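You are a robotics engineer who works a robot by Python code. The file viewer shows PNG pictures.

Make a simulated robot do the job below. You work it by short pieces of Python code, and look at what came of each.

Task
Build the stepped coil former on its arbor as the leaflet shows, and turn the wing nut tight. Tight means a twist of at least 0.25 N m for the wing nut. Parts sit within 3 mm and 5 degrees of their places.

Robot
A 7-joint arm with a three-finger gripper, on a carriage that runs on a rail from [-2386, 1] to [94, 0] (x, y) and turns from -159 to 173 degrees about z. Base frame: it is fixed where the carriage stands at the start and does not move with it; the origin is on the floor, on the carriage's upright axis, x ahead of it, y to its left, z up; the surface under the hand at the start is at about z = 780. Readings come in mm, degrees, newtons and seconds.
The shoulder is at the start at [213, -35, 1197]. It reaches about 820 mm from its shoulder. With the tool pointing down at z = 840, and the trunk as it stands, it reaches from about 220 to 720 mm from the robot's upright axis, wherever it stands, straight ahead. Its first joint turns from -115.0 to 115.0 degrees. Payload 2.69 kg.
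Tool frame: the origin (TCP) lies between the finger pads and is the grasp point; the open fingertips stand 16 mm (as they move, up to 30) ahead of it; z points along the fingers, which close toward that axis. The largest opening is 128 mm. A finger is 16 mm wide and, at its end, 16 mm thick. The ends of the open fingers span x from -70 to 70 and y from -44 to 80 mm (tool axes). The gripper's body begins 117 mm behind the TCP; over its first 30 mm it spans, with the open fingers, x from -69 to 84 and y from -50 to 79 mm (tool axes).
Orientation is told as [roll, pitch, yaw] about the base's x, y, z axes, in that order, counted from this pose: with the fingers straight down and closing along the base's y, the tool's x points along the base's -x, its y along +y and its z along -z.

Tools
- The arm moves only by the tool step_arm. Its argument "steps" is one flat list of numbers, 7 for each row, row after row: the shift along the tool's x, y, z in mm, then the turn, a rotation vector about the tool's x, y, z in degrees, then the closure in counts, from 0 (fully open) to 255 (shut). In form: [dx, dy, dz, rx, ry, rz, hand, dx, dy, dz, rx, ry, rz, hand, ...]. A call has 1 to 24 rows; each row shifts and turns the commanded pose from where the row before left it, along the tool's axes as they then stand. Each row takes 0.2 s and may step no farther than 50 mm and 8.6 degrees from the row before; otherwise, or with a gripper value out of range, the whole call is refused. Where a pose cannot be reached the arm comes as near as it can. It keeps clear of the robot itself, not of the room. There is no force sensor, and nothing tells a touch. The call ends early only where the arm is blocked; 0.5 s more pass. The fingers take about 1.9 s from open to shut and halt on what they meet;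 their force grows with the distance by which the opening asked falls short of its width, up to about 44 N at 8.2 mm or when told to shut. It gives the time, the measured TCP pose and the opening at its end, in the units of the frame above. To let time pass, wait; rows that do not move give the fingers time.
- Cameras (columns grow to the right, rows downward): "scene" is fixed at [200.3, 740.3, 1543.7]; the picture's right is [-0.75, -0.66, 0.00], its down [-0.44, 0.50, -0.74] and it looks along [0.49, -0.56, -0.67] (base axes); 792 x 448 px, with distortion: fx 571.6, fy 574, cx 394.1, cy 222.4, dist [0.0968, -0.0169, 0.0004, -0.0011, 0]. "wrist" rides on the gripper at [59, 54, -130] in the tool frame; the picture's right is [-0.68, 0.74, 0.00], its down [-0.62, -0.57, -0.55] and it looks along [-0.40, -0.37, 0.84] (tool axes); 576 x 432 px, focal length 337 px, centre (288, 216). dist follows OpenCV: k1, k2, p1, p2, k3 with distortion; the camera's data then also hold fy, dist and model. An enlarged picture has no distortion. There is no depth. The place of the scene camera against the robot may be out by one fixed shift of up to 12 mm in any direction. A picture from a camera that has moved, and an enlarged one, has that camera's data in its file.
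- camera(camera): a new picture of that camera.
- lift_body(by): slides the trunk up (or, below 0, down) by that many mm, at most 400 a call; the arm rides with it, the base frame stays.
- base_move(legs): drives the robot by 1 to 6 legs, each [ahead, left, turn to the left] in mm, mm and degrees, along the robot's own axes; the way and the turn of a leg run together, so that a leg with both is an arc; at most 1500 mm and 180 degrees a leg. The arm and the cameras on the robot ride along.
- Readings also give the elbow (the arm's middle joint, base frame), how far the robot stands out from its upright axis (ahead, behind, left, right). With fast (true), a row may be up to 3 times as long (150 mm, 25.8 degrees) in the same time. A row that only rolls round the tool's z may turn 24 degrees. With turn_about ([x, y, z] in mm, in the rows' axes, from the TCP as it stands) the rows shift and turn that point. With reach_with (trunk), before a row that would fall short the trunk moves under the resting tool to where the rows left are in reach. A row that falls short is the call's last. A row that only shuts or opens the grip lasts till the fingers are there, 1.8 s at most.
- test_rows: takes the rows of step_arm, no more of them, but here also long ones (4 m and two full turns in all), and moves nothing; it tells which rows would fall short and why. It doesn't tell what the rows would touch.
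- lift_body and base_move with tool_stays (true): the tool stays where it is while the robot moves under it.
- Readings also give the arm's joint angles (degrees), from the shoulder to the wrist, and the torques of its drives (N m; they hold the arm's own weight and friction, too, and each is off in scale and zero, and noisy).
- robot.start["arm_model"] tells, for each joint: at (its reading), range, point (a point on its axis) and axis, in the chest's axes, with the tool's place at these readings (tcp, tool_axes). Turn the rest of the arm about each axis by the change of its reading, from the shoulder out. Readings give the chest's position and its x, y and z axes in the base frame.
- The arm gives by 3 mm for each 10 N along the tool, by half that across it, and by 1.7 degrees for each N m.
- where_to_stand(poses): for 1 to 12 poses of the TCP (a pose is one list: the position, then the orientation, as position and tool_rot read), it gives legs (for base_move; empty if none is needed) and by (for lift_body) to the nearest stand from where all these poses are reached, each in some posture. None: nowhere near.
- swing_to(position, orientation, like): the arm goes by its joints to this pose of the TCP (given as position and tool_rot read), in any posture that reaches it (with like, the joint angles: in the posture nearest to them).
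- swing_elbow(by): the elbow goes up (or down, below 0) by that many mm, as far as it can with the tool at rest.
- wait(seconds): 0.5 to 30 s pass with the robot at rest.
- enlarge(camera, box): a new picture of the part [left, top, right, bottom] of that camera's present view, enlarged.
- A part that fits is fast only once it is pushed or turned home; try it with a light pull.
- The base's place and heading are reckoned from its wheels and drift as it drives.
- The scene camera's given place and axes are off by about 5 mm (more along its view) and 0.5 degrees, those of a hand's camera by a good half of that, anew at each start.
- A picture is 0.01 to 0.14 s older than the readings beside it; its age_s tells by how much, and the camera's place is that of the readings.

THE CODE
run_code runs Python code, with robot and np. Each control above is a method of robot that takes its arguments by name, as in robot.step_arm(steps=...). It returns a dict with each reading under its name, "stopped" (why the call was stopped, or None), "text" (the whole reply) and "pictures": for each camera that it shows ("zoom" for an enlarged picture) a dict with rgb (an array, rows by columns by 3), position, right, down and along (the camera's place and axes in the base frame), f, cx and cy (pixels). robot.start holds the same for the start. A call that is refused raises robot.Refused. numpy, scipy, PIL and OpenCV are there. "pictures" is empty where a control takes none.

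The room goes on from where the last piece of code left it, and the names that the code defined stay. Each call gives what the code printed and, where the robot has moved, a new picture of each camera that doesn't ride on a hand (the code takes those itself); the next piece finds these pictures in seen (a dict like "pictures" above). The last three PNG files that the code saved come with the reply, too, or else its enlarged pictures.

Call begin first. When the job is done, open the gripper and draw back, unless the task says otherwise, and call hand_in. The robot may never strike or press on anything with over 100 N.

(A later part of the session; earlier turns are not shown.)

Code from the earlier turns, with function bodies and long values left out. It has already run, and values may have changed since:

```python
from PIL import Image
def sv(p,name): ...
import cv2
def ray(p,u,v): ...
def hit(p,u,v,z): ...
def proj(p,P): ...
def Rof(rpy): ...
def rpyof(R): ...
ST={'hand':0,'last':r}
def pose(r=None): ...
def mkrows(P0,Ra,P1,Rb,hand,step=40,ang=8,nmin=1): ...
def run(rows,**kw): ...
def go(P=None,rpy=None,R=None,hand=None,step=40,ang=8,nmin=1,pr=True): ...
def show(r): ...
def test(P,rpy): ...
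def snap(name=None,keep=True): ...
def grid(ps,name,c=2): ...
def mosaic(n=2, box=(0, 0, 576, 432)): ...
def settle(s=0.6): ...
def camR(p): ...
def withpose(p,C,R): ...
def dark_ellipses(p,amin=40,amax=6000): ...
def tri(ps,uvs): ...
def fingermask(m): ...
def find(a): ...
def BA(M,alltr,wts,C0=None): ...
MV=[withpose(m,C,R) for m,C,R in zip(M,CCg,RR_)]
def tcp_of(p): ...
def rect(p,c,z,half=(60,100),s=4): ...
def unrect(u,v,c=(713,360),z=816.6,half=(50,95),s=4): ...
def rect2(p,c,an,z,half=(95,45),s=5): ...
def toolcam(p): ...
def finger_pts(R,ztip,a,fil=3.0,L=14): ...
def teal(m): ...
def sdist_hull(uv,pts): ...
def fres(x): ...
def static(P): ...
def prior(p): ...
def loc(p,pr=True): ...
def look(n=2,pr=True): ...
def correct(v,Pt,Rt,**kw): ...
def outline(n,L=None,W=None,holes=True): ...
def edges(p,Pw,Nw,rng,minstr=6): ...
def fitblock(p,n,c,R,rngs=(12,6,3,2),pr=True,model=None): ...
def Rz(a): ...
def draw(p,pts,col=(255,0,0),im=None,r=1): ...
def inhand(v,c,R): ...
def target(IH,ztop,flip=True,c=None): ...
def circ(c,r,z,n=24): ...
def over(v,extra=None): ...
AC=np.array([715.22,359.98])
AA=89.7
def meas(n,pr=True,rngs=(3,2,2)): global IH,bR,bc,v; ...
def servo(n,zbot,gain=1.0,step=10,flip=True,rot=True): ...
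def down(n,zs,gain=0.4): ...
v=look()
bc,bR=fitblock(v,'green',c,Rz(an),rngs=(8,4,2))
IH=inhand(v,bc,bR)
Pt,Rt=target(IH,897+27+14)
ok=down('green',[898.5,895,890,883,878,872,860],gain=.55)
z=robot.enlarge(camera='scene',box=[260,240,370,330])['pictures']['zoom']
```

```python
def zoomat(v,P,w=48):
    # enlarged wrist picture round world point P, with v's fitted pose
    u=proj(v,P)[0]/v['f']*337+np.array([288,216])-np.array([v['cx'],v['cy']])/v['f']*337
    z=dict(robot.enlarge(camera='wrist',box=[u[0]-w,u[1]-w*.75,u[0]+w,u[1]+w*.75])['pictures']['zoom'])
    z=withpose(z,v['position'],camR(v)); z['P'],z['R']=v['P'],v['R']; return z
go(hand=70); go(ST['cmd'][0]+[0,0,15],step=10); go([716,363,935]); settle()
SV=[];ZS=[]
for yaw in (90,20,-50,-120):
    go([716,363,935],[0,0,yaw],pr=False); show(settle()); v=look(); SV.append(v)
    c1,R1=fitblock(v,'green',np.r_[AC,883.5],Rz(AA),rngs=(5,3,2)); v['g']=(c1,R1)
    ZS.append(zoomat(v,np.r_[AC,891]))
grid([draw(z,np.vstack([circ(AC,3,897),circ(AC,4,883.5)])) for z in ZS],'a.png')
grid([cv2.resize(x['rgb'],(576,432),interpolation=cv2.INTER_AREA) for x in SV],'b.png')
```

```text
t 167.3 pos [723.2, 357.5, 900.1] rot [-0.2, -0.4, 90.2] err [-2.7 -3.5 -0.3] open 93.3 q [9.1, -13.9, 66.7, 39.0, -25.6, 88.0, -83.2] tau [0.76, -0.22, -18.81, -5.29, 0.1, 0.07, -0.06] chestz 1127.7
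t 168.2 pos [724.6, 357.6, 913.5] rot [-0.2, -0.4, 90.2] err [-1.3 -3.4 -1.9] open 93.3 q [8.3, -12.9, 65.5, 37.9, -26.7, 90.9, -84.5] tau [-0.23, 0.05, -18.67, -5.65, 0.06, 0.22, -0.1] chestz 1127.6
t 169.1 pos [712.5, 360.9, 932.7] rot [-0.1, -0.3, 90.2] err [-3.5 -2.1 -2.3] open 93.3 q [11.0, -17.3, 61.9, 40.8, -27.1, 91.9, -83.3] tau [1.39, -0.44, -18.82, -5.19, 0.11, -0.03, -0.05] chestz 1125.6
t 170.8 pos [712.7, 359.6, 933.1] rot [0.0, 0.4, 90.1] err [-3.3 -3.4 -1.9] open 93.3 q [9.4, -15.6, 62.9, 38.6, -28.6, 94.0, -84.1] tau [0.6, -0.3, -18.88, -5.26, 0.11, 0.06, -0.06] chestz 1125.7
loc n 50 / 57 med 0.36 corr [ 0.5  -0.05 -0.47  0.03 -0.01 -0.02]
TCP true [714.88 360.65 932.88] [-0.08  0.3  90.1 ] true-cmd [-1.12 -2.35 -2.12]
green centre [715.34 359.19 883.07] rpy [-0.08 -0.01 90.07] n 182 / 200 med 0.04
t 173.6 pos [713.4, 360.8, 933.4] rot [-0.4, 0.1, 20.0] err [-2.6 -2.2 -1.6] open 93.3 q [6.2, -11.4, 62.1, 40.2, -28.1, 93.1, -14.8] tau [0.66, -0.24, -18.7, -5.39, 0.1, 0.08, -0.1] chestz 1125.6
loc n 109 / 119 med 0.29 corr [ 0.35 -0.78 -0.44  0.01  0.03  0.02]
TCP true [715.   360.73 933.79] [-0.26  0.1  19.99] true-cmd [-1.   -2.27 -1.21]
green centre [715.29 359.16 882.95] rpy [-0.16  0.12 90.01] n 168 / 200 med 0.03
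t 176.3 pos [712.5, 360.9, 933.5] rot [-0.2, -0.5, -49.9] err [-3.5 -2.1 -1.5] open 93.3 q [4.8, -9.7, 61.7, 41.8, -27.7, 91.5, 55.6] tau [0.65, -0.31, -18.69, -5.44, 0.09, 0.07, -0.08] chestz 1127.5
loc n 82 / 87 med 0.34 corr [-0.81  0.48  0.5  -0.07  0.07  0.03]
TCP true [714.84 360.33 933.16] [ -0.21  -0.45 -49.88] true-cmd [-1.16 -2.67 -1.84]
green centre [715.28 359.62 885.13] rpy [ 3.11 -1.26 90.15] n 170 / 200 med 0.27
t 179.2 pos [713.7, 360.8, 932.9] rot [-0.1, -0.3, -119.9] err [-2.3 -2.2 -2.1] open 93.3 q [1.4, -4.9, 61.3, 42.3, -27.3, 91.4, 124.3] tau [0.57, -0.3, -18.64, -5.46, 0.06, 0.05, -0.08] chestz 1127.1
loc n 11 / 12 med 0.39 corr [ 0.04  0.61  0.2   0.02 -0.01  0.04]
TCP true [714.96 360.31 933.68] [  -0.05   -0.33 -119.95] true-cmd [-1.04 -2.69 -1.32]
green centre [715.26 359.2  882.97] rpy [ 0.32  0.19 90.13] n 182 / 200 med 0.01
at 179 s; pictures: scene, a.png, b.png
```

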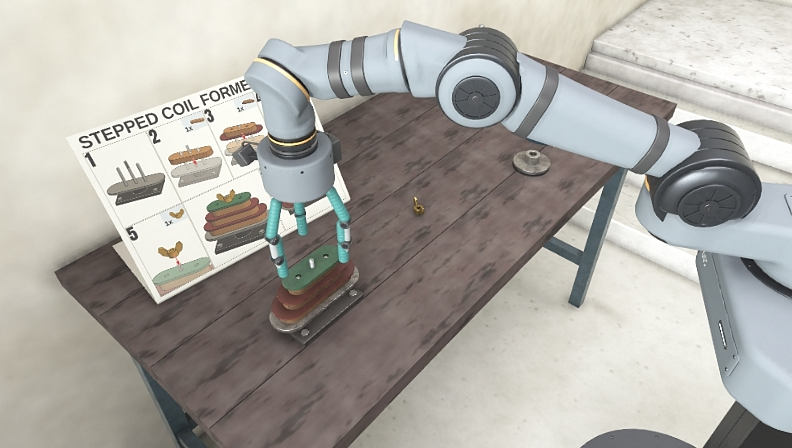

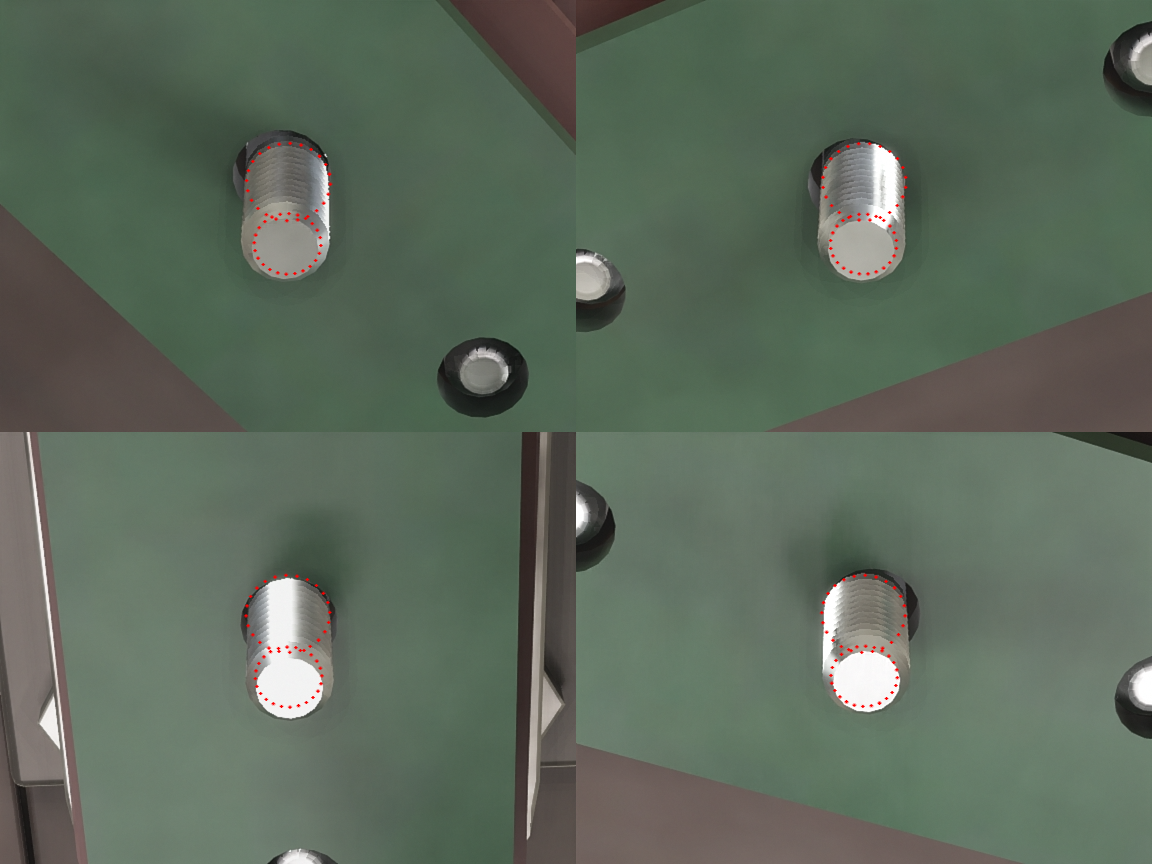

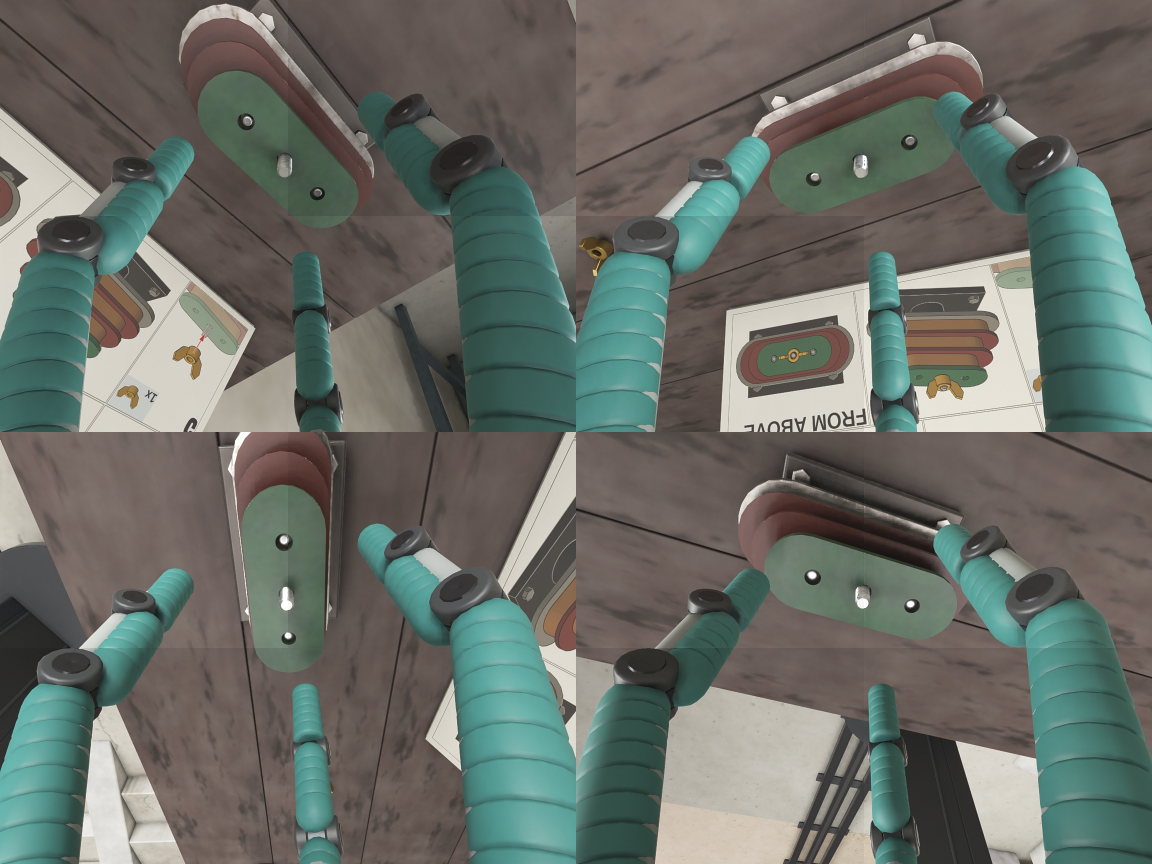

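```python
uvs=[(285.5,248.5),(285,249.5),(290,256.5),(291.5,251.5)]
TIP=tri(ZS,uvs); print(TIP,[np.linalg.norm(proj(z,TIP)[0]-u).round(1) for z,u in zip(ZS,uvs)])
NC=tri([MV[14],MV[3],MV[5]],[((806.5-576)*2,(1068-864)*2),(128*2,(678.5-432)*2),((1577-1152)*2,(668-432)*2)]); print(NC)
go([716,330,945],[0,0,-100],pr=False); go([NC[0],NC[1]+60,930],pr=False)
NV=[];NZ=[]
for yaw in (-100,-25,20,65):
    go([NC[0]+1,NC[1]+2.5,850],[0,0,yaw],pr=False); show(settle()); v=look(); NV.append(v); NZ.append(zoomat(v,NC+[0,0,1],56))
grid(NZ,'a.png')
```

```text
[715.21324994 359.68252483 898.26354516] [np.float64(0.5), np.float64(2.3), np.float64(2.3), np.float64(0.2)]
[741.89554838  50.71528551 792.30232078]
t 183.3 pos [742.2, 50.2, 848.2] rot [0.2, 0.1, -99.8] err [-0.7 -3.  -1.8] open 93.3 q [28.8, -4.1, 53.2, 82.3, -13.7, 51.6, 89.6] tau [0.29, -0.29, -16.99, -4.33, 0.02, 0.02, -0.05] chestz 1126.2
loc n 9 / 19 med 1.55 corr [-1.55  0.98  0.27  0.07  0.04  0.05]
TCP true [740.63  50.38 849.05] [  0.21   0.01 -99.82] true-cmd [-2.26 -2.84 -0.95]
t 186.3 pos [741.3, 50.8, 849.2] rot [-0.3, -0.1, -25.0] err [-1.6 -2.4 -0.8] open 93.3 q [35.5, -13.3, 53.7, 80.8, -14.3, 52.9, 16.8] tau [0.47, -0.2, -16.75, -4.54, 0.1, 0.07, -0.03] chestz 1126.2
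loc n 45 / 59 med 0.51 corr [-0.9  -0.8  -0.77 -0.02  0.05  0.04]
TCP true [741.15  50.81 849.93] [ -0.21  -0.1  -24.92] true-cmd [-1.75 -2.41 -0.07]
t 188.4 pos [741.0, 50.7, 849.1] rot [-0.3, -0.3, 19.9] err [-1.9 -2.5 -0.9] open 93.3 q [39.2, -18.1, 53.9, 80.4, -14.2, 52.9, -26.8] tau [0.44, -0.2, -16.81, -4.4, 0.07, 0.1, -0.03] chestz 1126.2
loc n 21 / 38 med 1.15 corr [-0.67  0.84 -0.27  0.04  0.02 -0.  ]
TCP true [740.73  50.64 849.67] [-0.29 -0.27 19.89] true-cmd [-2.16 -2.58 -0.33]
t 190.5 pos [739.7, 51.6, 850.4] rot [-0.5, 0.0, 64.9] err [-3.2 -1.6  0.4] open 93.3 q [42.2, -22.3, 54.3, 79.4, -14.6, 53.5, -70.8] tau [0.51, -0.21, -16.87, -4.44, 0.08, 0.09, -0.05] chestz 1126.2
loc n 29 / 37 med 0.64 corr [-1.15  0.78 -0.13 -0.    0.12 -0.08]
TCP true [740.8   51.32 850.17] [-0.41 -0.02 65.03] true-cmd [-2.1  -1.9   0.17]
at 190 s; pictures: scene, a.png
```

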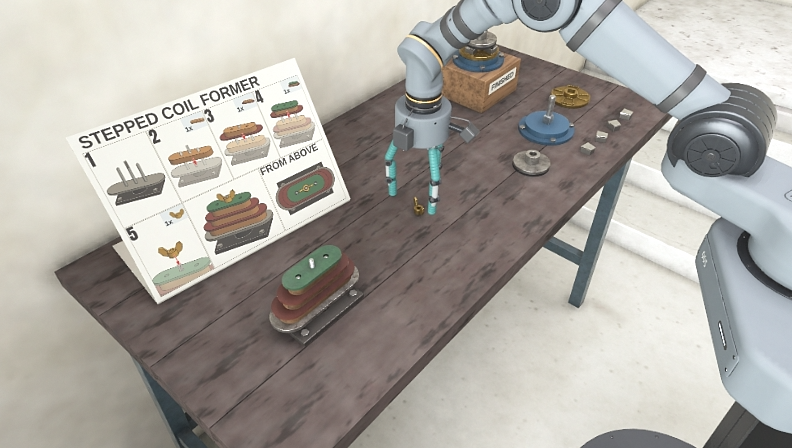

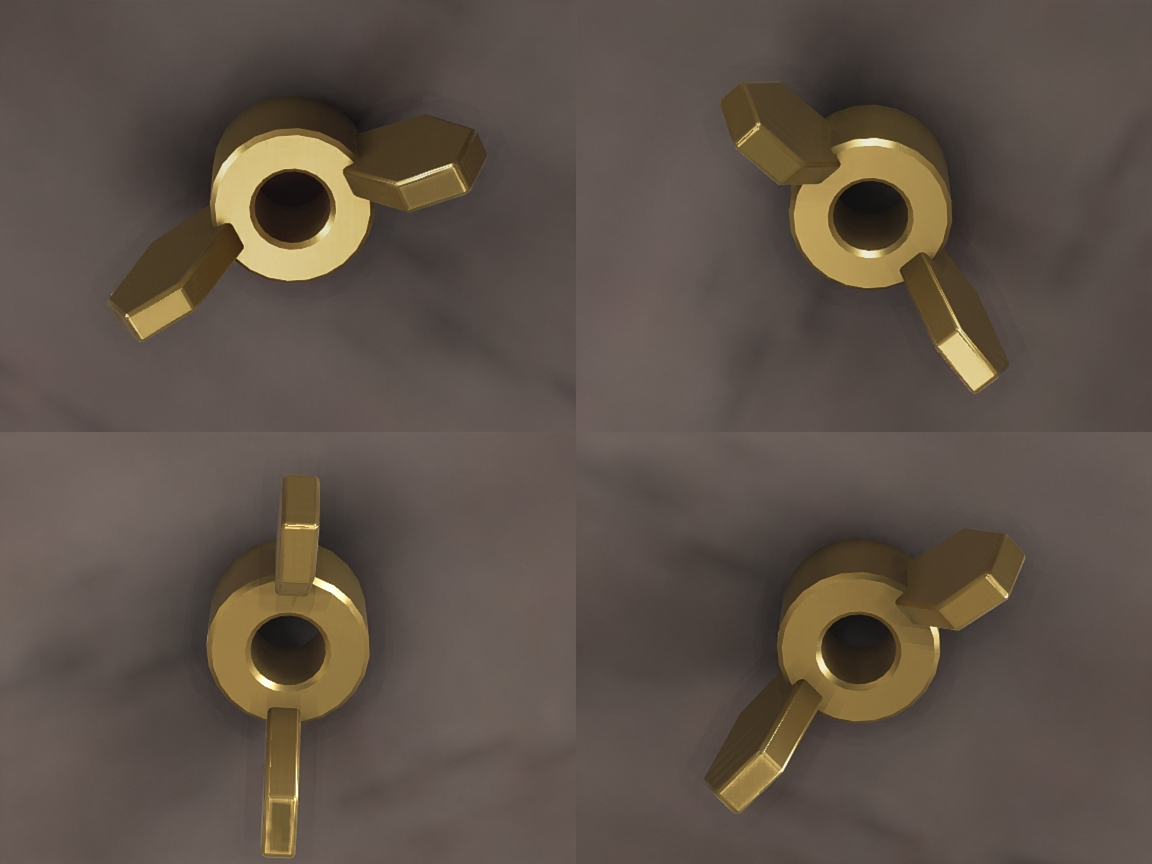

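```python
def T4(pts):
    ids=[i for i in range(4) if pts[i] is not None]
    uv=[(pts[i][0]-576*(i%2),pts[i][1]-432*(i//2)) for i in ids]
    P=tri([NZ[i] for i in ids],uv); return P,[float(np.linalg.norm(proj(NZ[i],P)[0]-u).round(1)) for i,u in zip(ids,uv)]
hub,e=T4([(292.5,209),(870.5,218.5),(288.5,651.5),(858.5,652)]); print(hub,e)
# wing towards +x (far one in view 2): inner top corner, outer top corner
a1,e=T4([(404,196),(951,338),(283,798),(769,762)]); print(a1,e)
a2,e=T4([(461,182),(985,385),(279,855),(729,803)]); print(a2,e)
b1,e=T4([(186,298),(789,172),(298,583),(950,619)]); print(b1,e)
b2,e=T4([(133,327),(746,137),(301,526),(997,586)]); print(b2,e)
for P in(a1,a2,b1,b2): print(np.hypot(*(P-hub)[:2]).round(2),(P[2]-780.6).round(2),np.degrees(np.arctan2(*(P-hub)[1::-1])).round(1))
NA=np.degrees(np.arctan2(*(a2-b2)[1::-1])); print(NA)
def rectv(p,c,an,off,half=(28,16),s=14):
    a=np.radians(an);ex=np.array([np.cos(a),np.sin(a),0]);ey=np.array([-np.sin(a),np.cos(a),0])
    X,Z=np.meshgrid((np.arange(int(2*half[0]*s))+.5)/s-half[0],2*half[1]-2-(np.arange(int(2*half[1]*s))+.5)/s)
    W=np.array(c)+X.reshape(-1,1)*ex+Z.reshape(-1,1)*[0,0,1]+ey*off
    uv=proj(p,W).astype('float32')-0.5
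    im=cv2.remap(p['rgb'].astype('uint8'),uv[:,0].reshape(X.shape),uv[:,1].reshape(X.shape),cv2.INTER_CUBIC)
    for x in range(-25,26,5): im[:,int((x+half[0])*s)]=(0,150,255)
    for z in range(0,30,5): im[int((2*half[1]-2-z)*s)]=(0,150,255)
    return im
grid([rectv(NZ[0],np.r_[hub[:2],780.6],NA,2),rect2(NZ[2],hub,NA,hub[2],(28,16),14)],'a.png',1)
```

```text
[742.74329273  50.48861517 792.61749731] [1.7, 1.1, 1.4, 1.4]
[754.83132524  44.65086655 803.18043705] [2.7, 2.4, 0.8, 2.2]
[760.29010421  41.80727805 805.65619035] [1.2, 1.9, 0.8, 0.9]
[730.91889591  56.4295189  803.84567579] [1.3, 1.5, 1.9, 1.3]
[725.031038    59.20733303 805.28386115] [2.7, 1.8, 0.7, 1.3]
13.42 22.58 -25.8
19.58 25.06 -26.3
13.23 23.25 153.3
19.74 24.68 153.8
-26.26595474129883
at 190 s; pictures: a.png
```

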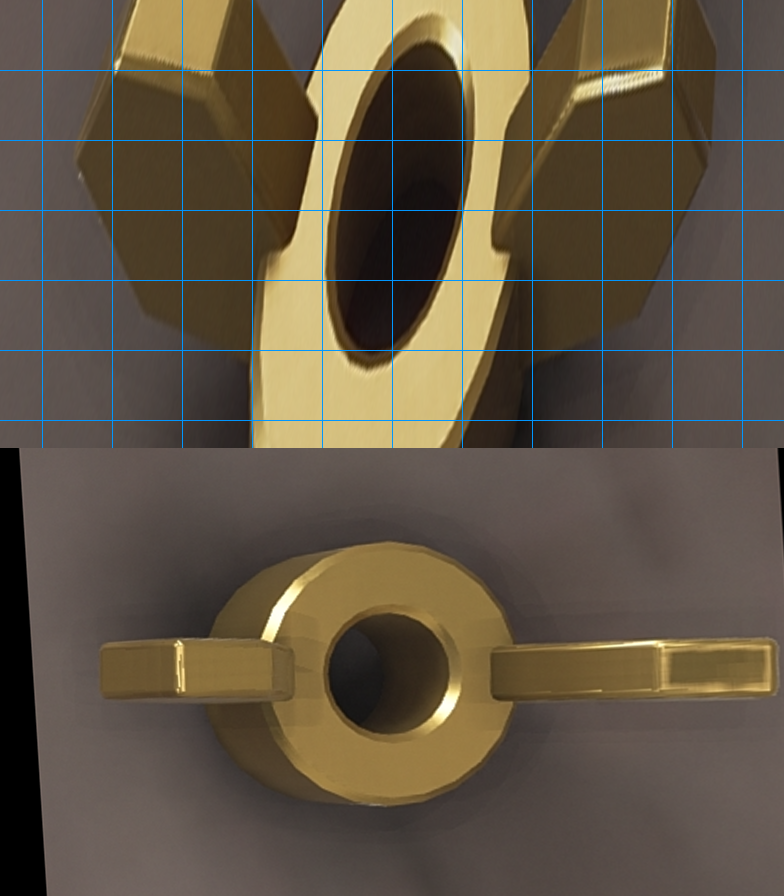

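```python
def nutmodel():
    P=[];N=[];w=[]
    for a in np.radians(np.arange(0,360,8)):
        P.append([4.2*np.cos(a),4.2*np.sin(a),-0.6]);N.append([np.cos(a),np.sin(a),0]);w.append(1)
    return np.array(P),np.array(N),np.array(w)
def nutwire():
    pr=np.array([(7,12),(13,23),(19.7,25),(22.5,18.5),(18,7.5)],float); out=[]
    for sg in(1,-1):
        for y in(2,-2):
            for a,b in zip(pr[:-1],pr[1:]):
                for t in np.linspace(0,1,5): q=a+(b-a)*t; out.append([sg*q[0],y,q[1]-12])
    return np.vstack([out,circ((0,0),4.2,-.6),circ((0,0),9.5,-.7,36),circ((0,0),9.5,-12,36)])
Rg=Rof([0,0,NA]); Pg=np.r_[hub[:2],811.6]-Rg[:,1]*0.83
go([hub[0]+2,hub[1]+2.4,850],R=Rg,hand=150,pr=False); go(Pg+[2,2.4,14],step=10); settle(); v=look()
z1=zoomat(v,hub,64)
correct(v,Pg,Rg,step=5); show(settle()); v=look(); z2=zoomat(v,hub,64)
grid([draw(z,hub+nutwire()@Rz(NA).T) for z in(z1,z2)],'a.png')
print(Pg)
```

```text
t 194.2 pos [741.2, 49.3, 824.3] rot [-0.3, -0.2, -26.3] err [-3.2 -2.8 -1.3] open 53.2 q [36.8, -14.8, 57.4, 80.0, -13.4, 49.8, 19.5] tau [0.54, -0.58, -16.76, -4.4, 0.14, 0.0, -0.05] chestz 1126.4
loc n 26 / 36 med 0.71 corr [-1.82  0.67  0.99 -0.08  0.05 -0.02]
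TCP true [741.57  49.69 824.94] [ -0.2   -0.08 -26.31] true-cmd [-2.8  -2.45 -0.66]
t 196.4 pos [742.4, 48.8, 812.0] rot [-0.3, -0.2, -26.3] err [-2.8 -3.4 -0.3] open 53.0 q [36.6, -14.5, 59.4, 79.2, -13.0, 48.2, 19.8] tau [0.52, -0.23, -17.37, -4.21, 0.1, 0.08, -0.07] chestz 1126.4
loc n 25 / 31 med 0.64 corr [-1.91  0.1  -0.62 -0.03  0.06 -0.06]
TCP true [742.87  48.89 811.73] [ -0.23  -0.05 -26.34] true-cmd [-2.31 -3.31 -0.52]
[742.37598585  49.74431305 811.6       ]
at 196 s; pictures: scene, a.png
```

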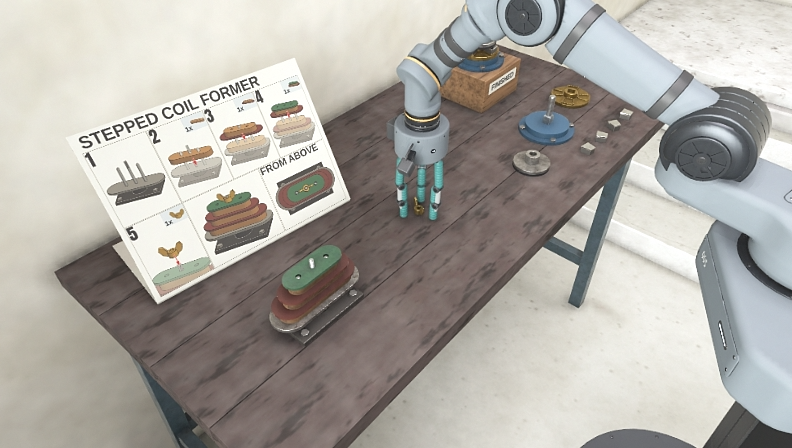

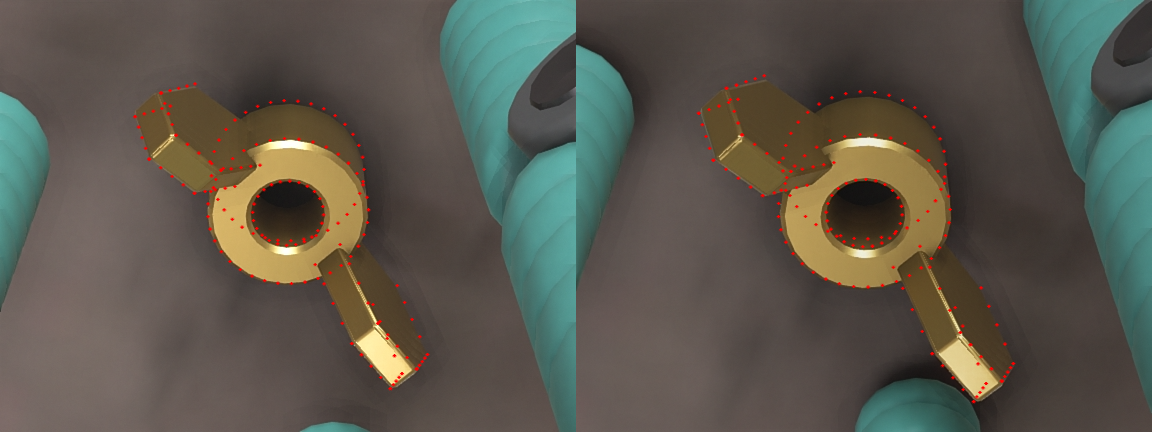

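```python
zs=[]
for h in (195,207,216,228):
    go(hand=h); settle(.5); v=look(pr=False); zs.append(zoomat(v,hub,64))
grid([draw(z,hub+nutwire()@Rz(NA).T) for z in zs],'a.png')
```

```text
t 197.1 pos [742.4, 48.9, 811.9] rot [0.1, -0.2, -26.4] err [-2.8 -3.3 -0.4] open 30.2 q [36.7, -14.6, 59.2, 79.6, -12.6, 47.7, 19.8] tau [0.35, -0.14, -17.02, -4.28, 0.08, 0.05, -0.07] chestz 1126.4
t 198.2 pos [742.3, 49.0, 811.9] rot [0.1, -0.2, -26.4] err [-2.9 -3.2 -0.4] open 24.0 q [36.7, -14.6, 59.2, 79.7, -12.6, 47.6, 19.8] tau [0.5, -0.22, -17.14, -4.24, 0.1, 0.05, -0.07] chestz 1126.4
t 199.3 pos [742.3, 48.9, 812.0] rot [0.1, -0.2, -26.4] err [-2.9 -3.3 -0.3] open 20.4 q [36.7, -14.6, 59.2, 79.7, -12.6, 47.7, 19.8] tau [0.62, -0.3, -17.16, -4.18, 0.12, 0.03, -0.08] chestz 1126.4
t 200.8 pos [742.3, 48.9, 811.9] rot [0.1, -0.2, -26.4] err [-2.9 -3.3 -0.4] open 19.9 q [36.7, -14.6, 59.2, 79.7, -12.6, 47.6, 19.8] tau [0.53, -0.26, -17.14, -4.23, 0.09, 0.05, -0.08] chestz 1126.4
at 201 s; pictures: scene, a.png
```

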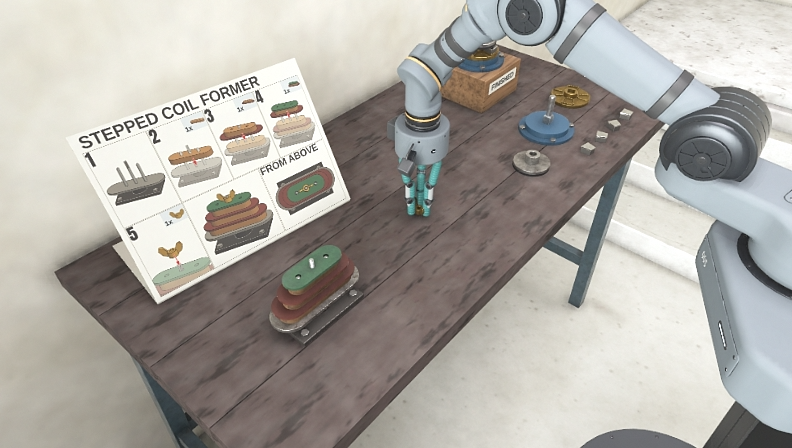

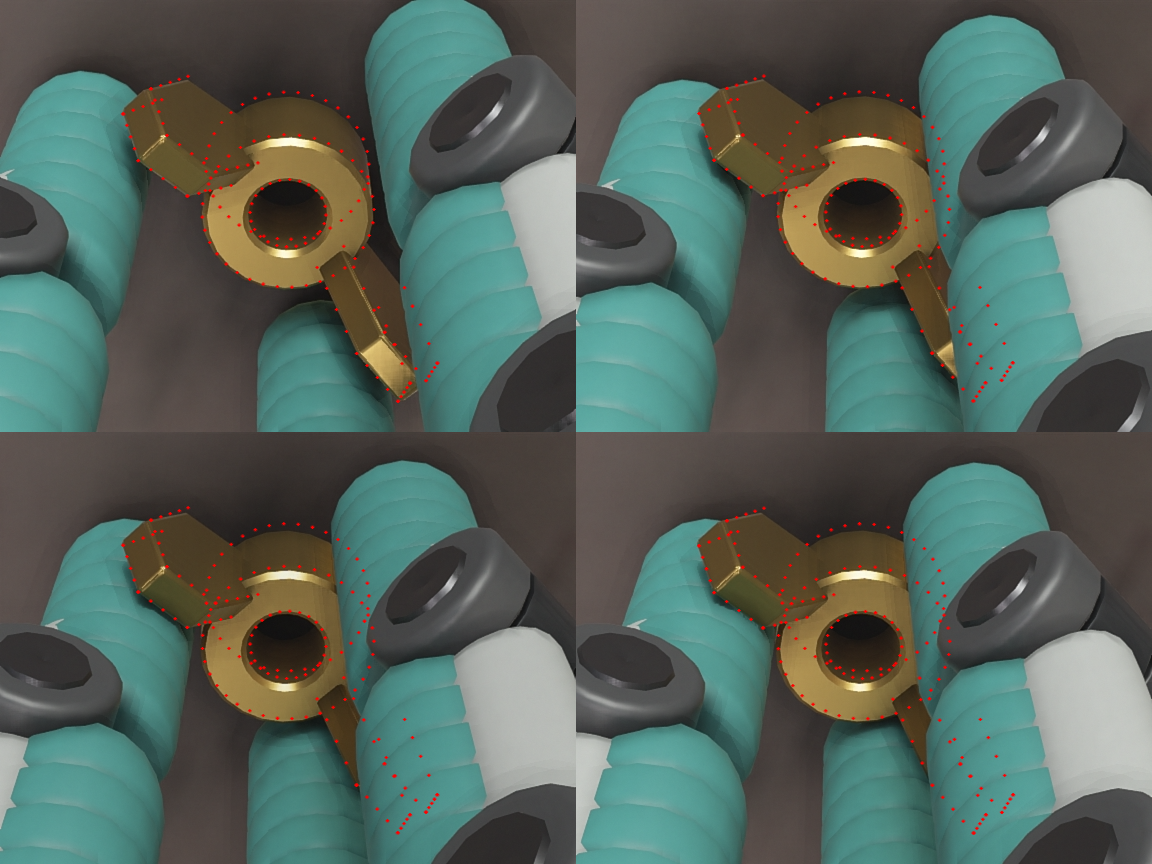

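```python
zz=zs[-1]
hc=hit(zz,285.5,219,792.6); NI=v['R'].T@(hc-v['P']); NRI=v['R'].T@Rz(NA); print(hc,NI)
NBOX=None
def nutzoom(v,w=64):
    z=dict(robot.enlarge(camera='wrist',box=[286-w,166-w*.75,286+w,166+w*.75])['pictures']['zoom'])
    z=withpose(z,v['position'],camR(v)); z['P'],z['R']=v['P'],v['R']; return z
def nutover(z): return draw(z,z['P']+z['R']@NI+nutwire()@(z['R']@NRI).T)
n0=nutzoom(v)
go(ST['cmd'][0]+[0,0,25],step=8); go(np.r_[ST['cmd'][0][:2],945],step=30); settle(); v=look(); n1=nutzoom(v)
zsn=robot.enlarge(camera='scene',box=[370,140,450,200])['pictures']['zoom']; sv(zsn,'b.png')
grid([nutover(n0),nutover(n1)],'a.png')
```

```text
[742.62143607  50.03347242 792.6       ] [ 0.43797984  0.73808122 19.1532514 ]
t 202.5 pos [742.4, 48.4, 838.4] rot [0.1, -0.2, -26.4] err [-2.8 -3.8  1.1] open 19.9 q [36.6, -14.5, 55.4, 80.5, -13.6, 51.2, 18.8] tau [-0.07, 0.13, -16.69, -4.61, 0.02, 0.17, -0.11] chestz 1126.4
t 203.8 pos [741.1, 47.8, 945.1] rot [0.1, -0.2, -26.4] err [-4.1 -4.4  0.1] open 19.9 q [35.5, -12.8, 43.7, 76.1, -19.6, 70.5, 12.1] tau [-0.08, 0.05, -16.34, -5.44, 0.02, 0.16, -0.08] chestz 1126.4
loc n 30 / 55 med 1.09 corr [-0.97  0.29 -0.13 -0.02  0.06  0.05]
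TCP true [742.72  48.56 944.34] [  0.03  -0.2  -26.29] true-cmd [-2.46 -3.64 -0.66]
at 204 s; pictures: scene, b.png, a.png
```

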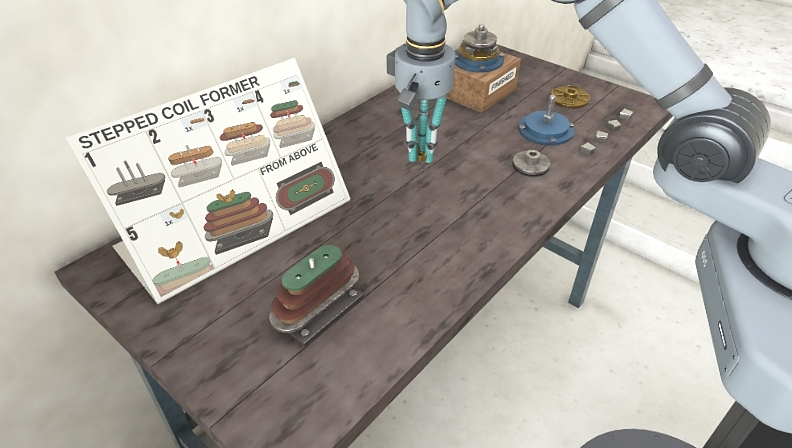

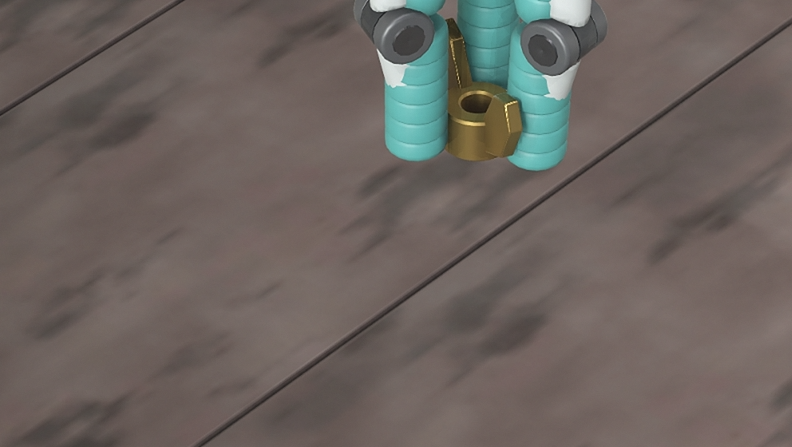

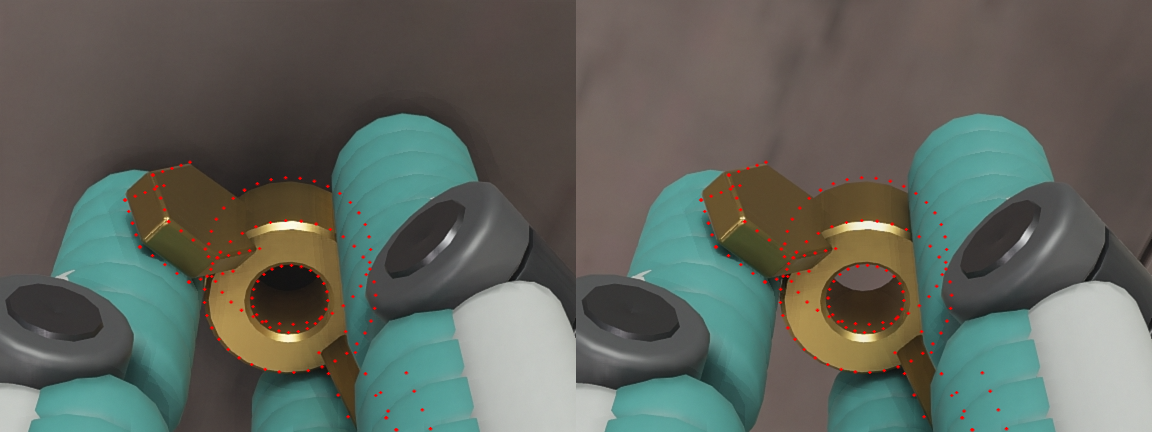

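```python
STUD=np.array([715.2,359.75,898.2])
def nutstate(pr=True):
    global v
    v=look(pr=False)
    top=v['P']+v['R']@NI; bot=v['P']+v['R']@(NI+[0,0,12])
    cg,Rg_=fitblock(v,'green',[715.3,359.2,883.0],Rz(90.07),rngs=(4,2,2),pr=False)
    L=ST['last']
    if pr: print('t',L['time_s'],'n',v['n'],'nutbot-stud',(bot-STUD).round(2),'rpy',rpyof(v['R']).round(2),'cap d',(cg-[715.3,359.2,883.0]).round(2),'true-cmd',(v['P']-ST['cmd'][0]).round(2),'open',L['opening'],'q7',L['joint angles'][6],'tau',L['joint torques'])
    return bot-STUD
go([725,230,950],[0,0,70],pr=False); go([716,330,950],[0,0,165],pr=False)
Rt=Rof([0,0,165]); Pt=STUD+[0,0,8]-Rt@(NI+[0,0,12])
go(Pt+[1.1,2.5,1.5],step=10); settle(); e=nutstate()
correct(v,Pt-[0,0,4],Rt,step=4); settle(); e=nutstate()
n1=nutzoom(v); zsn=robot.enlarge(camera='scene',box=[272,230,352,290])['pictures']['zoom']; sv(zsn,'b.png')
grid([draw(n1,circ(STUD,3,STUD[2]),(0,0,255),nutover(n1)),cv2.resize(v['rgb'],(576,432),interpolation=cv2.INTER_AREA)],'a.png')
print(ST['last']['text'])
```

```text
t 211.6 pos [713.9, 359.2, 938.0] rot [0.4, 0.0, 164.9] err [-2.2 -3.9 -0.9] open 19.9 q [10.0, -16.1, 62.6, 38.6, -28.7, 94.5, -159.2] tau [1.05, -0.71, -19.03, -5.25, 0.13, -0.01, -0.04] chestz 1126.4
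t 212.2 n 11 nutbot-stud [-0.59 -1.13  7.59] rpy [  0.25   0.12 164.9 ] cap d [-0.27  0.1   0.19] true-cmd [-1.72 -3.48 -1.91] open 19.9 q7 -159.2 tau [0.74, -0.27, -19.08, -5.38, 0.08, 0.02, -0.06]
t 213.5 n 13 nutbot-stud [0.82 0.72 3.73] rpy [  0.23   0.02 164.9 ] cap d [-0.05  0.21 -0.11] true-cmd [-0.88 -2.63 -2.18] open 19.9 q7 -159.3 tau [0.38, -0.23, -18.87, -5.49, 0.03, 0.11, -0.06]
time_s: 213.5
position: [714.1, 361.3, 932.9]
tool_rot: [0.3, 0.0, 164.9]
opening: 19.9
joint angles: [9.5, -15.6, 63.5, 37.6, -28.6, 94.5, -159.3]
joint torques: [0.38, -0.23, -18.87, -5.49, 0.03, 0.11, -0.06]
elbow: [521.8, 228.7, 1223.6]
trunk travel left (down, up): [-744.0, 246.0]
robot x, y, heading: [93.0, 2.3, 27.9]
stands out: [791.0, 2431.0, 1366.0, 219.0]
chest position: [90.8, 1.1, 1126.4]
chest axes: [[0.8837, 0.4681, -0.0001], [-0.4681, 0.8837, 0.0], [0.0001, 0.0001, 1.0]]
at 213 s; pictures: scene, b.png, a.png
```

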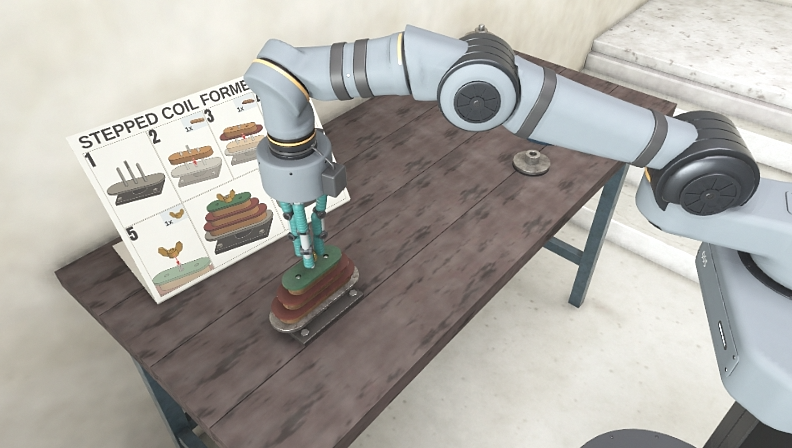

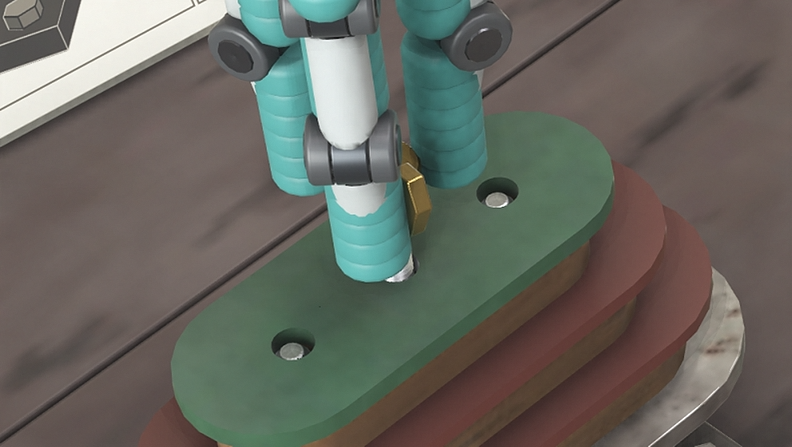

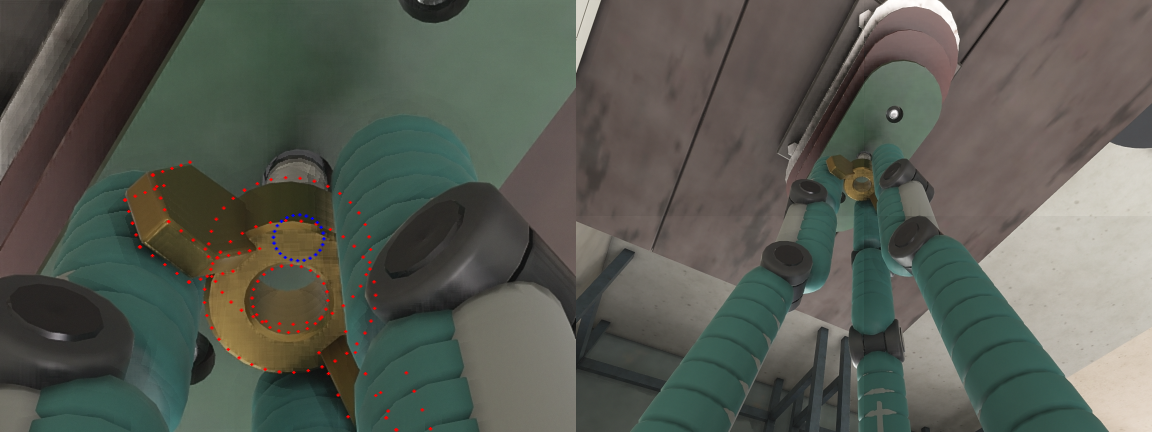

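```python
def nstep(e,zt,gain=.55):
    d=np.r_[-e[:2]*gain,zt-e[2]]; go(ST['cmd'][0]+d,step=1.5,pr=False); settle(); return nutstate()
e=nstep(e,2.0)
for i in range(4):
    if np.hypot(*e[:2])<0.45: break
    e=nstep(e,1.5,.5)
e=nstep(e,-0.5,.4)
e=nstep(e,-2.0,.3)
n1=nutzoom(v); grid([draw(n1,circ(STUD,3,STUD[2]),(0,0,255),nutover(n1)),n1],'a.png')
```

```text
t 214.6 n 9 nutbot-stud [-0.02 -0.05  2.7 ] rpy [  0.24   0.05 164.89] cap d [-0.09  0.1   0.14] true-cmd [-1.28 -3.   -1.48] open 19.9 q7 -158.9 tau [0.48, -0.33, -18.83, -5.53, 0.05, 0.08, -0.07]
t 216.0 n 10 nutbot-stud [-0.13  0.17 -0.24] rpy [  0.25   0.14 164.91] cap d [-0.42  0.24  0.01] true-cmd [-1.45 -2.79 -1.22] open 19.9 q7 -158.6 tau [0.49, -0.27, -18.92, -5.48, 0.03, 0.07, -0.08]
t 217.3 n 8 nutbot-stud [ 0.09  0.08 -2.47] rpy [  0.3    0.11 164.9 ] cap d [-0.48 -0.01 -0.1 ] true-cmd [-1.24 -2.8  -1.69] open 19.9 q7 -158.7 tau [0.07, -0.42, -19.36, -6.1, 0.15, -0.44, -0.07]
at 217 s; pictures: scene, a.png
```

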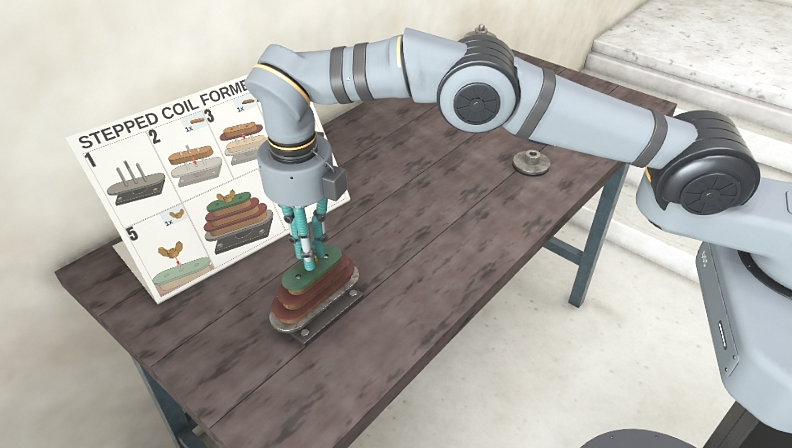

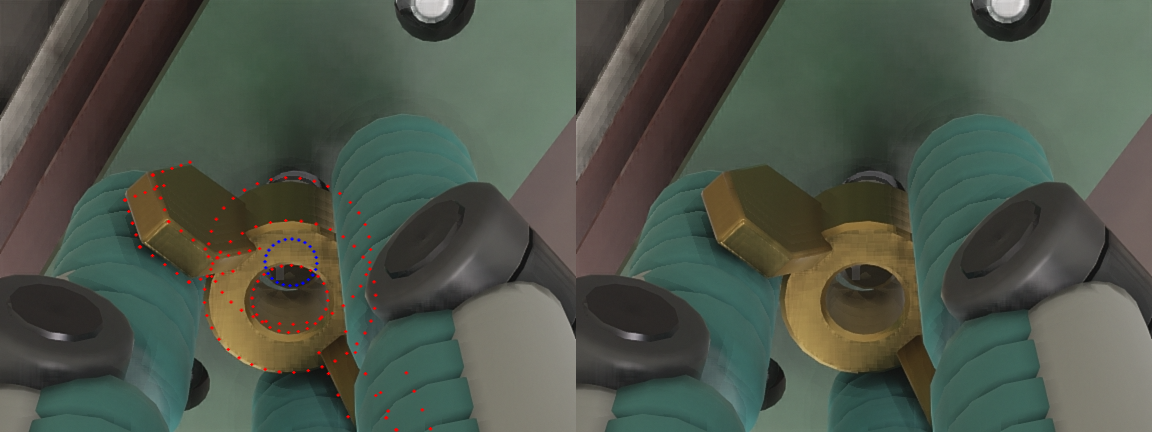

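```python
for i in range(3):
    go(ST['cmd'][0]+[0,0,-1.2],pr=False); settle(); e=nutstate()
    if (v['P']-ST['cmd'][0])[2]>-0.3: break
n1=nutzoom(v); grid([draw(n1,circ(STUD,3,STUD[2]),(0,0,255),nutover(n1)),n1],'a.png')
```

```text
t 218.3 n 7 nutbot-stud [ 0.21 -0.02 -3.55] rpy [  0.2    0.05 164.92] cap d [-0.27 -0.14 -0.04] true-cmd [-1.1  -2.96 -1.57] open 19.9 q7 -158.3 tau [0.75, -0.24, -18.9, -5.63, 0.03, -0.03, -0.07]
t 219.3 n 8 nutbot-stud [ 0.12  0.24 -4.73] rpy [  0.25   0.14 164.91] cap d [-0.37  0.12 -0.09] true-cmd [-1.24 -2.66 -1.55] open 19.9 q7 -158.2 tau [0.4, -0.21, -18.98, -5.54, 0.05, 0.05, -0.07]
t 220.5 n 13 nutbot-stud [ 0.26  0.12 -6.4 ] rpy [  0.2    0.03 164.88] cap d [-0.26  0.04 -0.15] true-cmd [-1.05 -2.83 -2.02] open 19.9 q7 -158.0 tau [0.58, -0.2, -19.02, -5.5, 0.04, 0.08, -0.07]
at 221 s; pictures: scene, a.png
```

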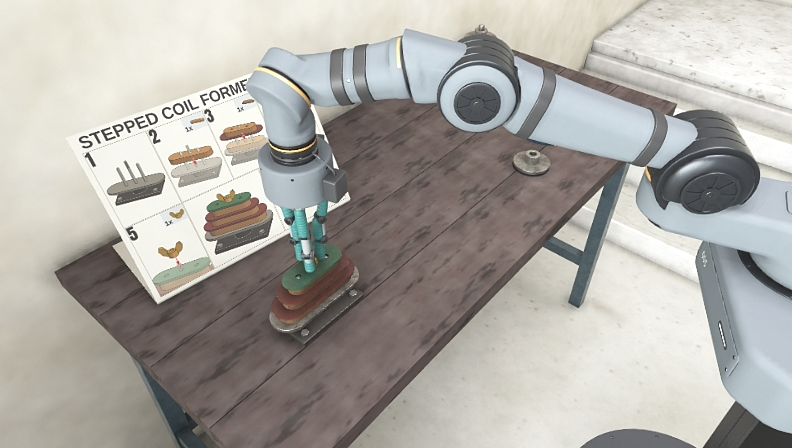

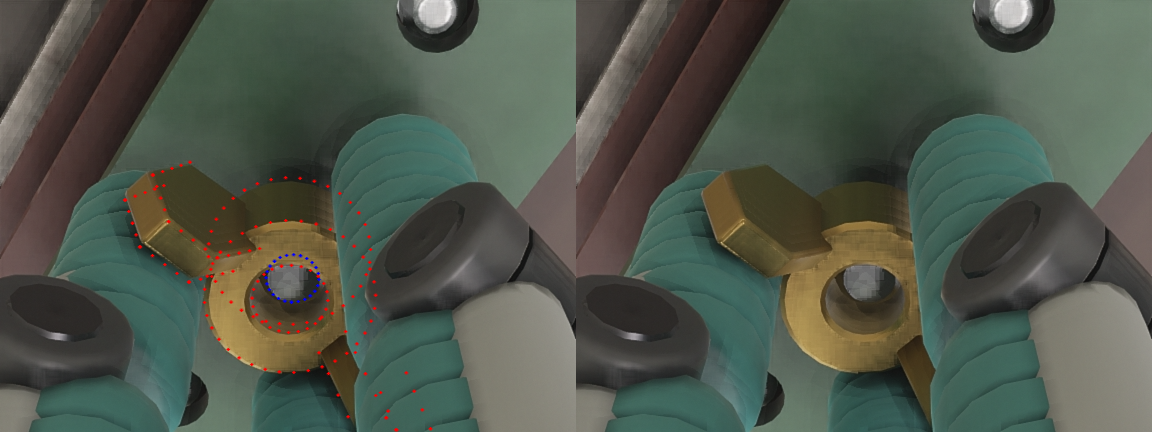

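```python
for i in range(7):
    go(ST['cmd'][0]+[0,0,-1.2],pr=False); settle(); e=nutstate()
    if (v['P']-ST['cmd'][0])[2]>-0.5: break
n1=nutzoom(v); grid([draw(n1,circ(STUD,3,STUD[2]),(0,0,255),nutover(n1)),n1],'a.png')
```

```text
t 221.5 n 11 nutbot-stud [ 0.24  0.22 -7.69] rpy [  0.24   0.08 164.87] cap d [-0.3   0.16 -0.22] true-cmd [-1.09 -2.7  -2.11] open 19.9 q7 -157.9 tau [0.54, -0.24, -18.96, -5.51, 0.04, 0.03, -0.07]
t 222.6 n 8 nutbot-stud [ 0.16  0.19 -8.65] rpy [  0.31   0.04 164.93] cap d [-0.09  0.19  0.23] true-cmd [-1.13 -2.7  -1.87] open 19.9 q7 -157.8 tau [0.53, -0.35, -19.28, -5.73, 0.05, -0.18, -0.07]
t 223.7 n 9 nutbot-stud [ -0.42  -0.39 -10.03] rpy [  0.29   0.03 164.89] cap d [-0.36 -0.22  0.35] true-cmd [-1.71 -3.29 -2.05] open 20.5 q7 -157.7 tau [-1.29, -1.15, -19.12, -5.95, 0.59, -0.18, -0.05]
t 224.7 n 9 nutbot-stud [-0.32 -0.45 -9.94] rpy [  0.26   0.01 164.92] cap d [-0.27 -0.28  0.46] true-cmd [-1.61 -3.37 -0.75] open 20.5 q7 -157.8 tau [-0.55, -0.46, -17.73, -5.45, 0.29, -0.21, -0.07]
t 225.7 n 10 nutbot-stud [ -0.26  -0.24 -10.16] rpy [  0.28  -0.01 164.9 ] cap d [-0.2  -0.08  0.23] true-cmd [-1.53 -3.15  0.22] open 20.5 q7 -157.8 tau [0.0, -0.79, -17.01, -4.7, 0.33, -0.29, -0.05]
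at 226 s; pictures: scene, a.png
```

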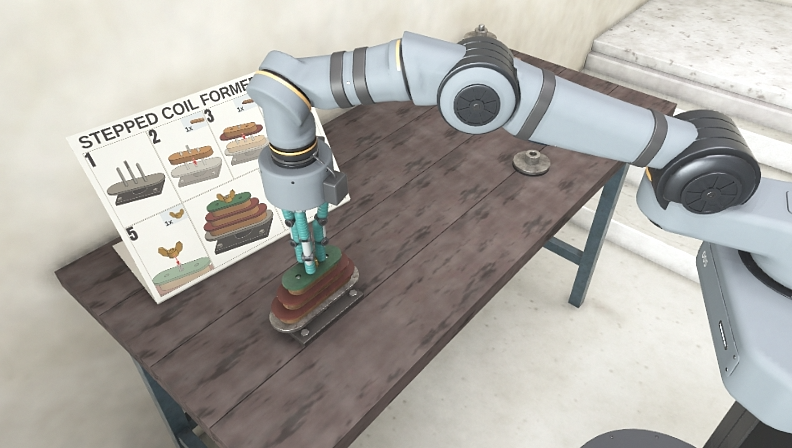

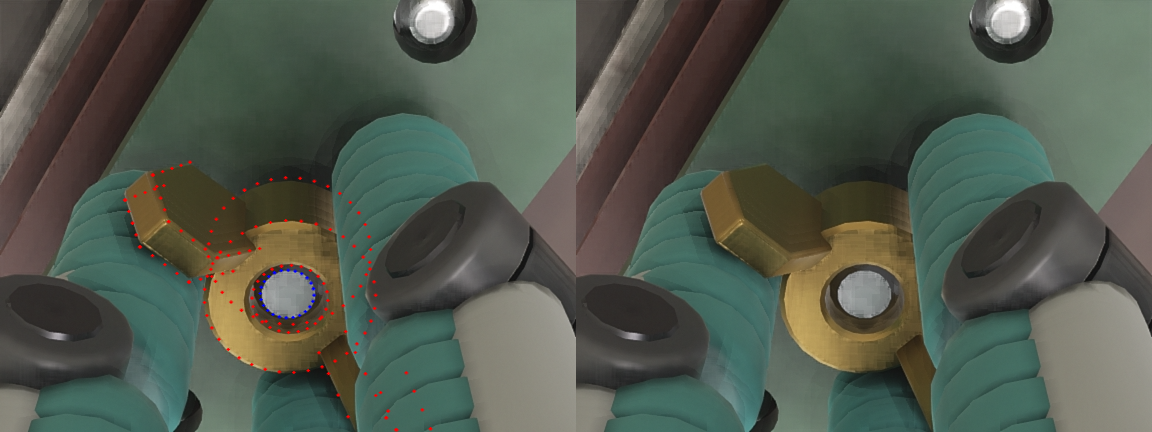

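```python
def twist(deg,dz=0,piv=None,per=8.0,dxy=(0,0)):
    piv=NI if piv is None else np.array(piv,float)
    n=int(np.ceil(abs(deg)/per)); P,R=ST['cmd']; rows=[]
    for i in range(n):
        R2=R@Rz(deg/n); P2=P+R@piv-R2@piv+np.r_[dxy,dz]/n
        rows.append(list(R.T@(P2-P))+[0,0,deg/n,ST['hand']]); P,R=P2,R2
    ST['cmd']=(P,R); return run(rows)
for i in range(4):
    twist(45,dz=0,dxy=(-.35,-.35) if i==0 else (0,0)); settle(.5); e=nutstate()
    if abs(ST['last']['joint torques'][6])>0.35: break
n1=nutzoom(v); grid([draw(n1,circ(STUD,3,STUD[2]),(0,0,255),nutover(n1)),n1],'a.png')
```

```text
t 227.8 n 23 nutbot-stud [ -0.07  -0.13 -10.24] rpy [ -0.1    0.13 120.12] cap d [-0.02 -0.04 -0.02] true-cmd [-1.13 -2.8   0.15] open 20.5 q7 -113.0 tau [-0.02, -0.4, -15.78, -3.98, 0.25, 0.35, -0.04]
t 229.8 n 39 nutbot-stud [ -0.06   0.16 -10.3 ] rpy [-0.    0.15 75.  ] cap d [0.   0.08 0.32] true-cmd [-1.01 -2.47  0.09] open 20.5 q7 -68.5 tau [-0.21, -0.53, -17.07, -5.09, 0.27, -0.27, -0.04]
t 231.8 n 72 nutbot-stud [  0.01   0.18 -10.56] rpy [ 0.38 -0.12 30.  ] cap d [ 0.02 -0.12  0.21] true-cmd [-0.91 -2.74 -0.17] open 20.5 q7 -23.7 tau [0.36, -0.16, -16.89, -5.27, 0.13, -0.51, -0.05]
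t 233.8 n 78 nutbot-stud [  0.01   0.07 -10.74] rpy [  0.43   0.05 -14.78] cap d [-0.31 -0.16  0.64] true-cmd [-0.99 -2.87 -0.35] open 20.5 q7 21.1 tau [0.97, 0.02, -17.5, -5.66, 0.04, -0.91, -0.04]
at 234 s; pictures: scene, a.png
```

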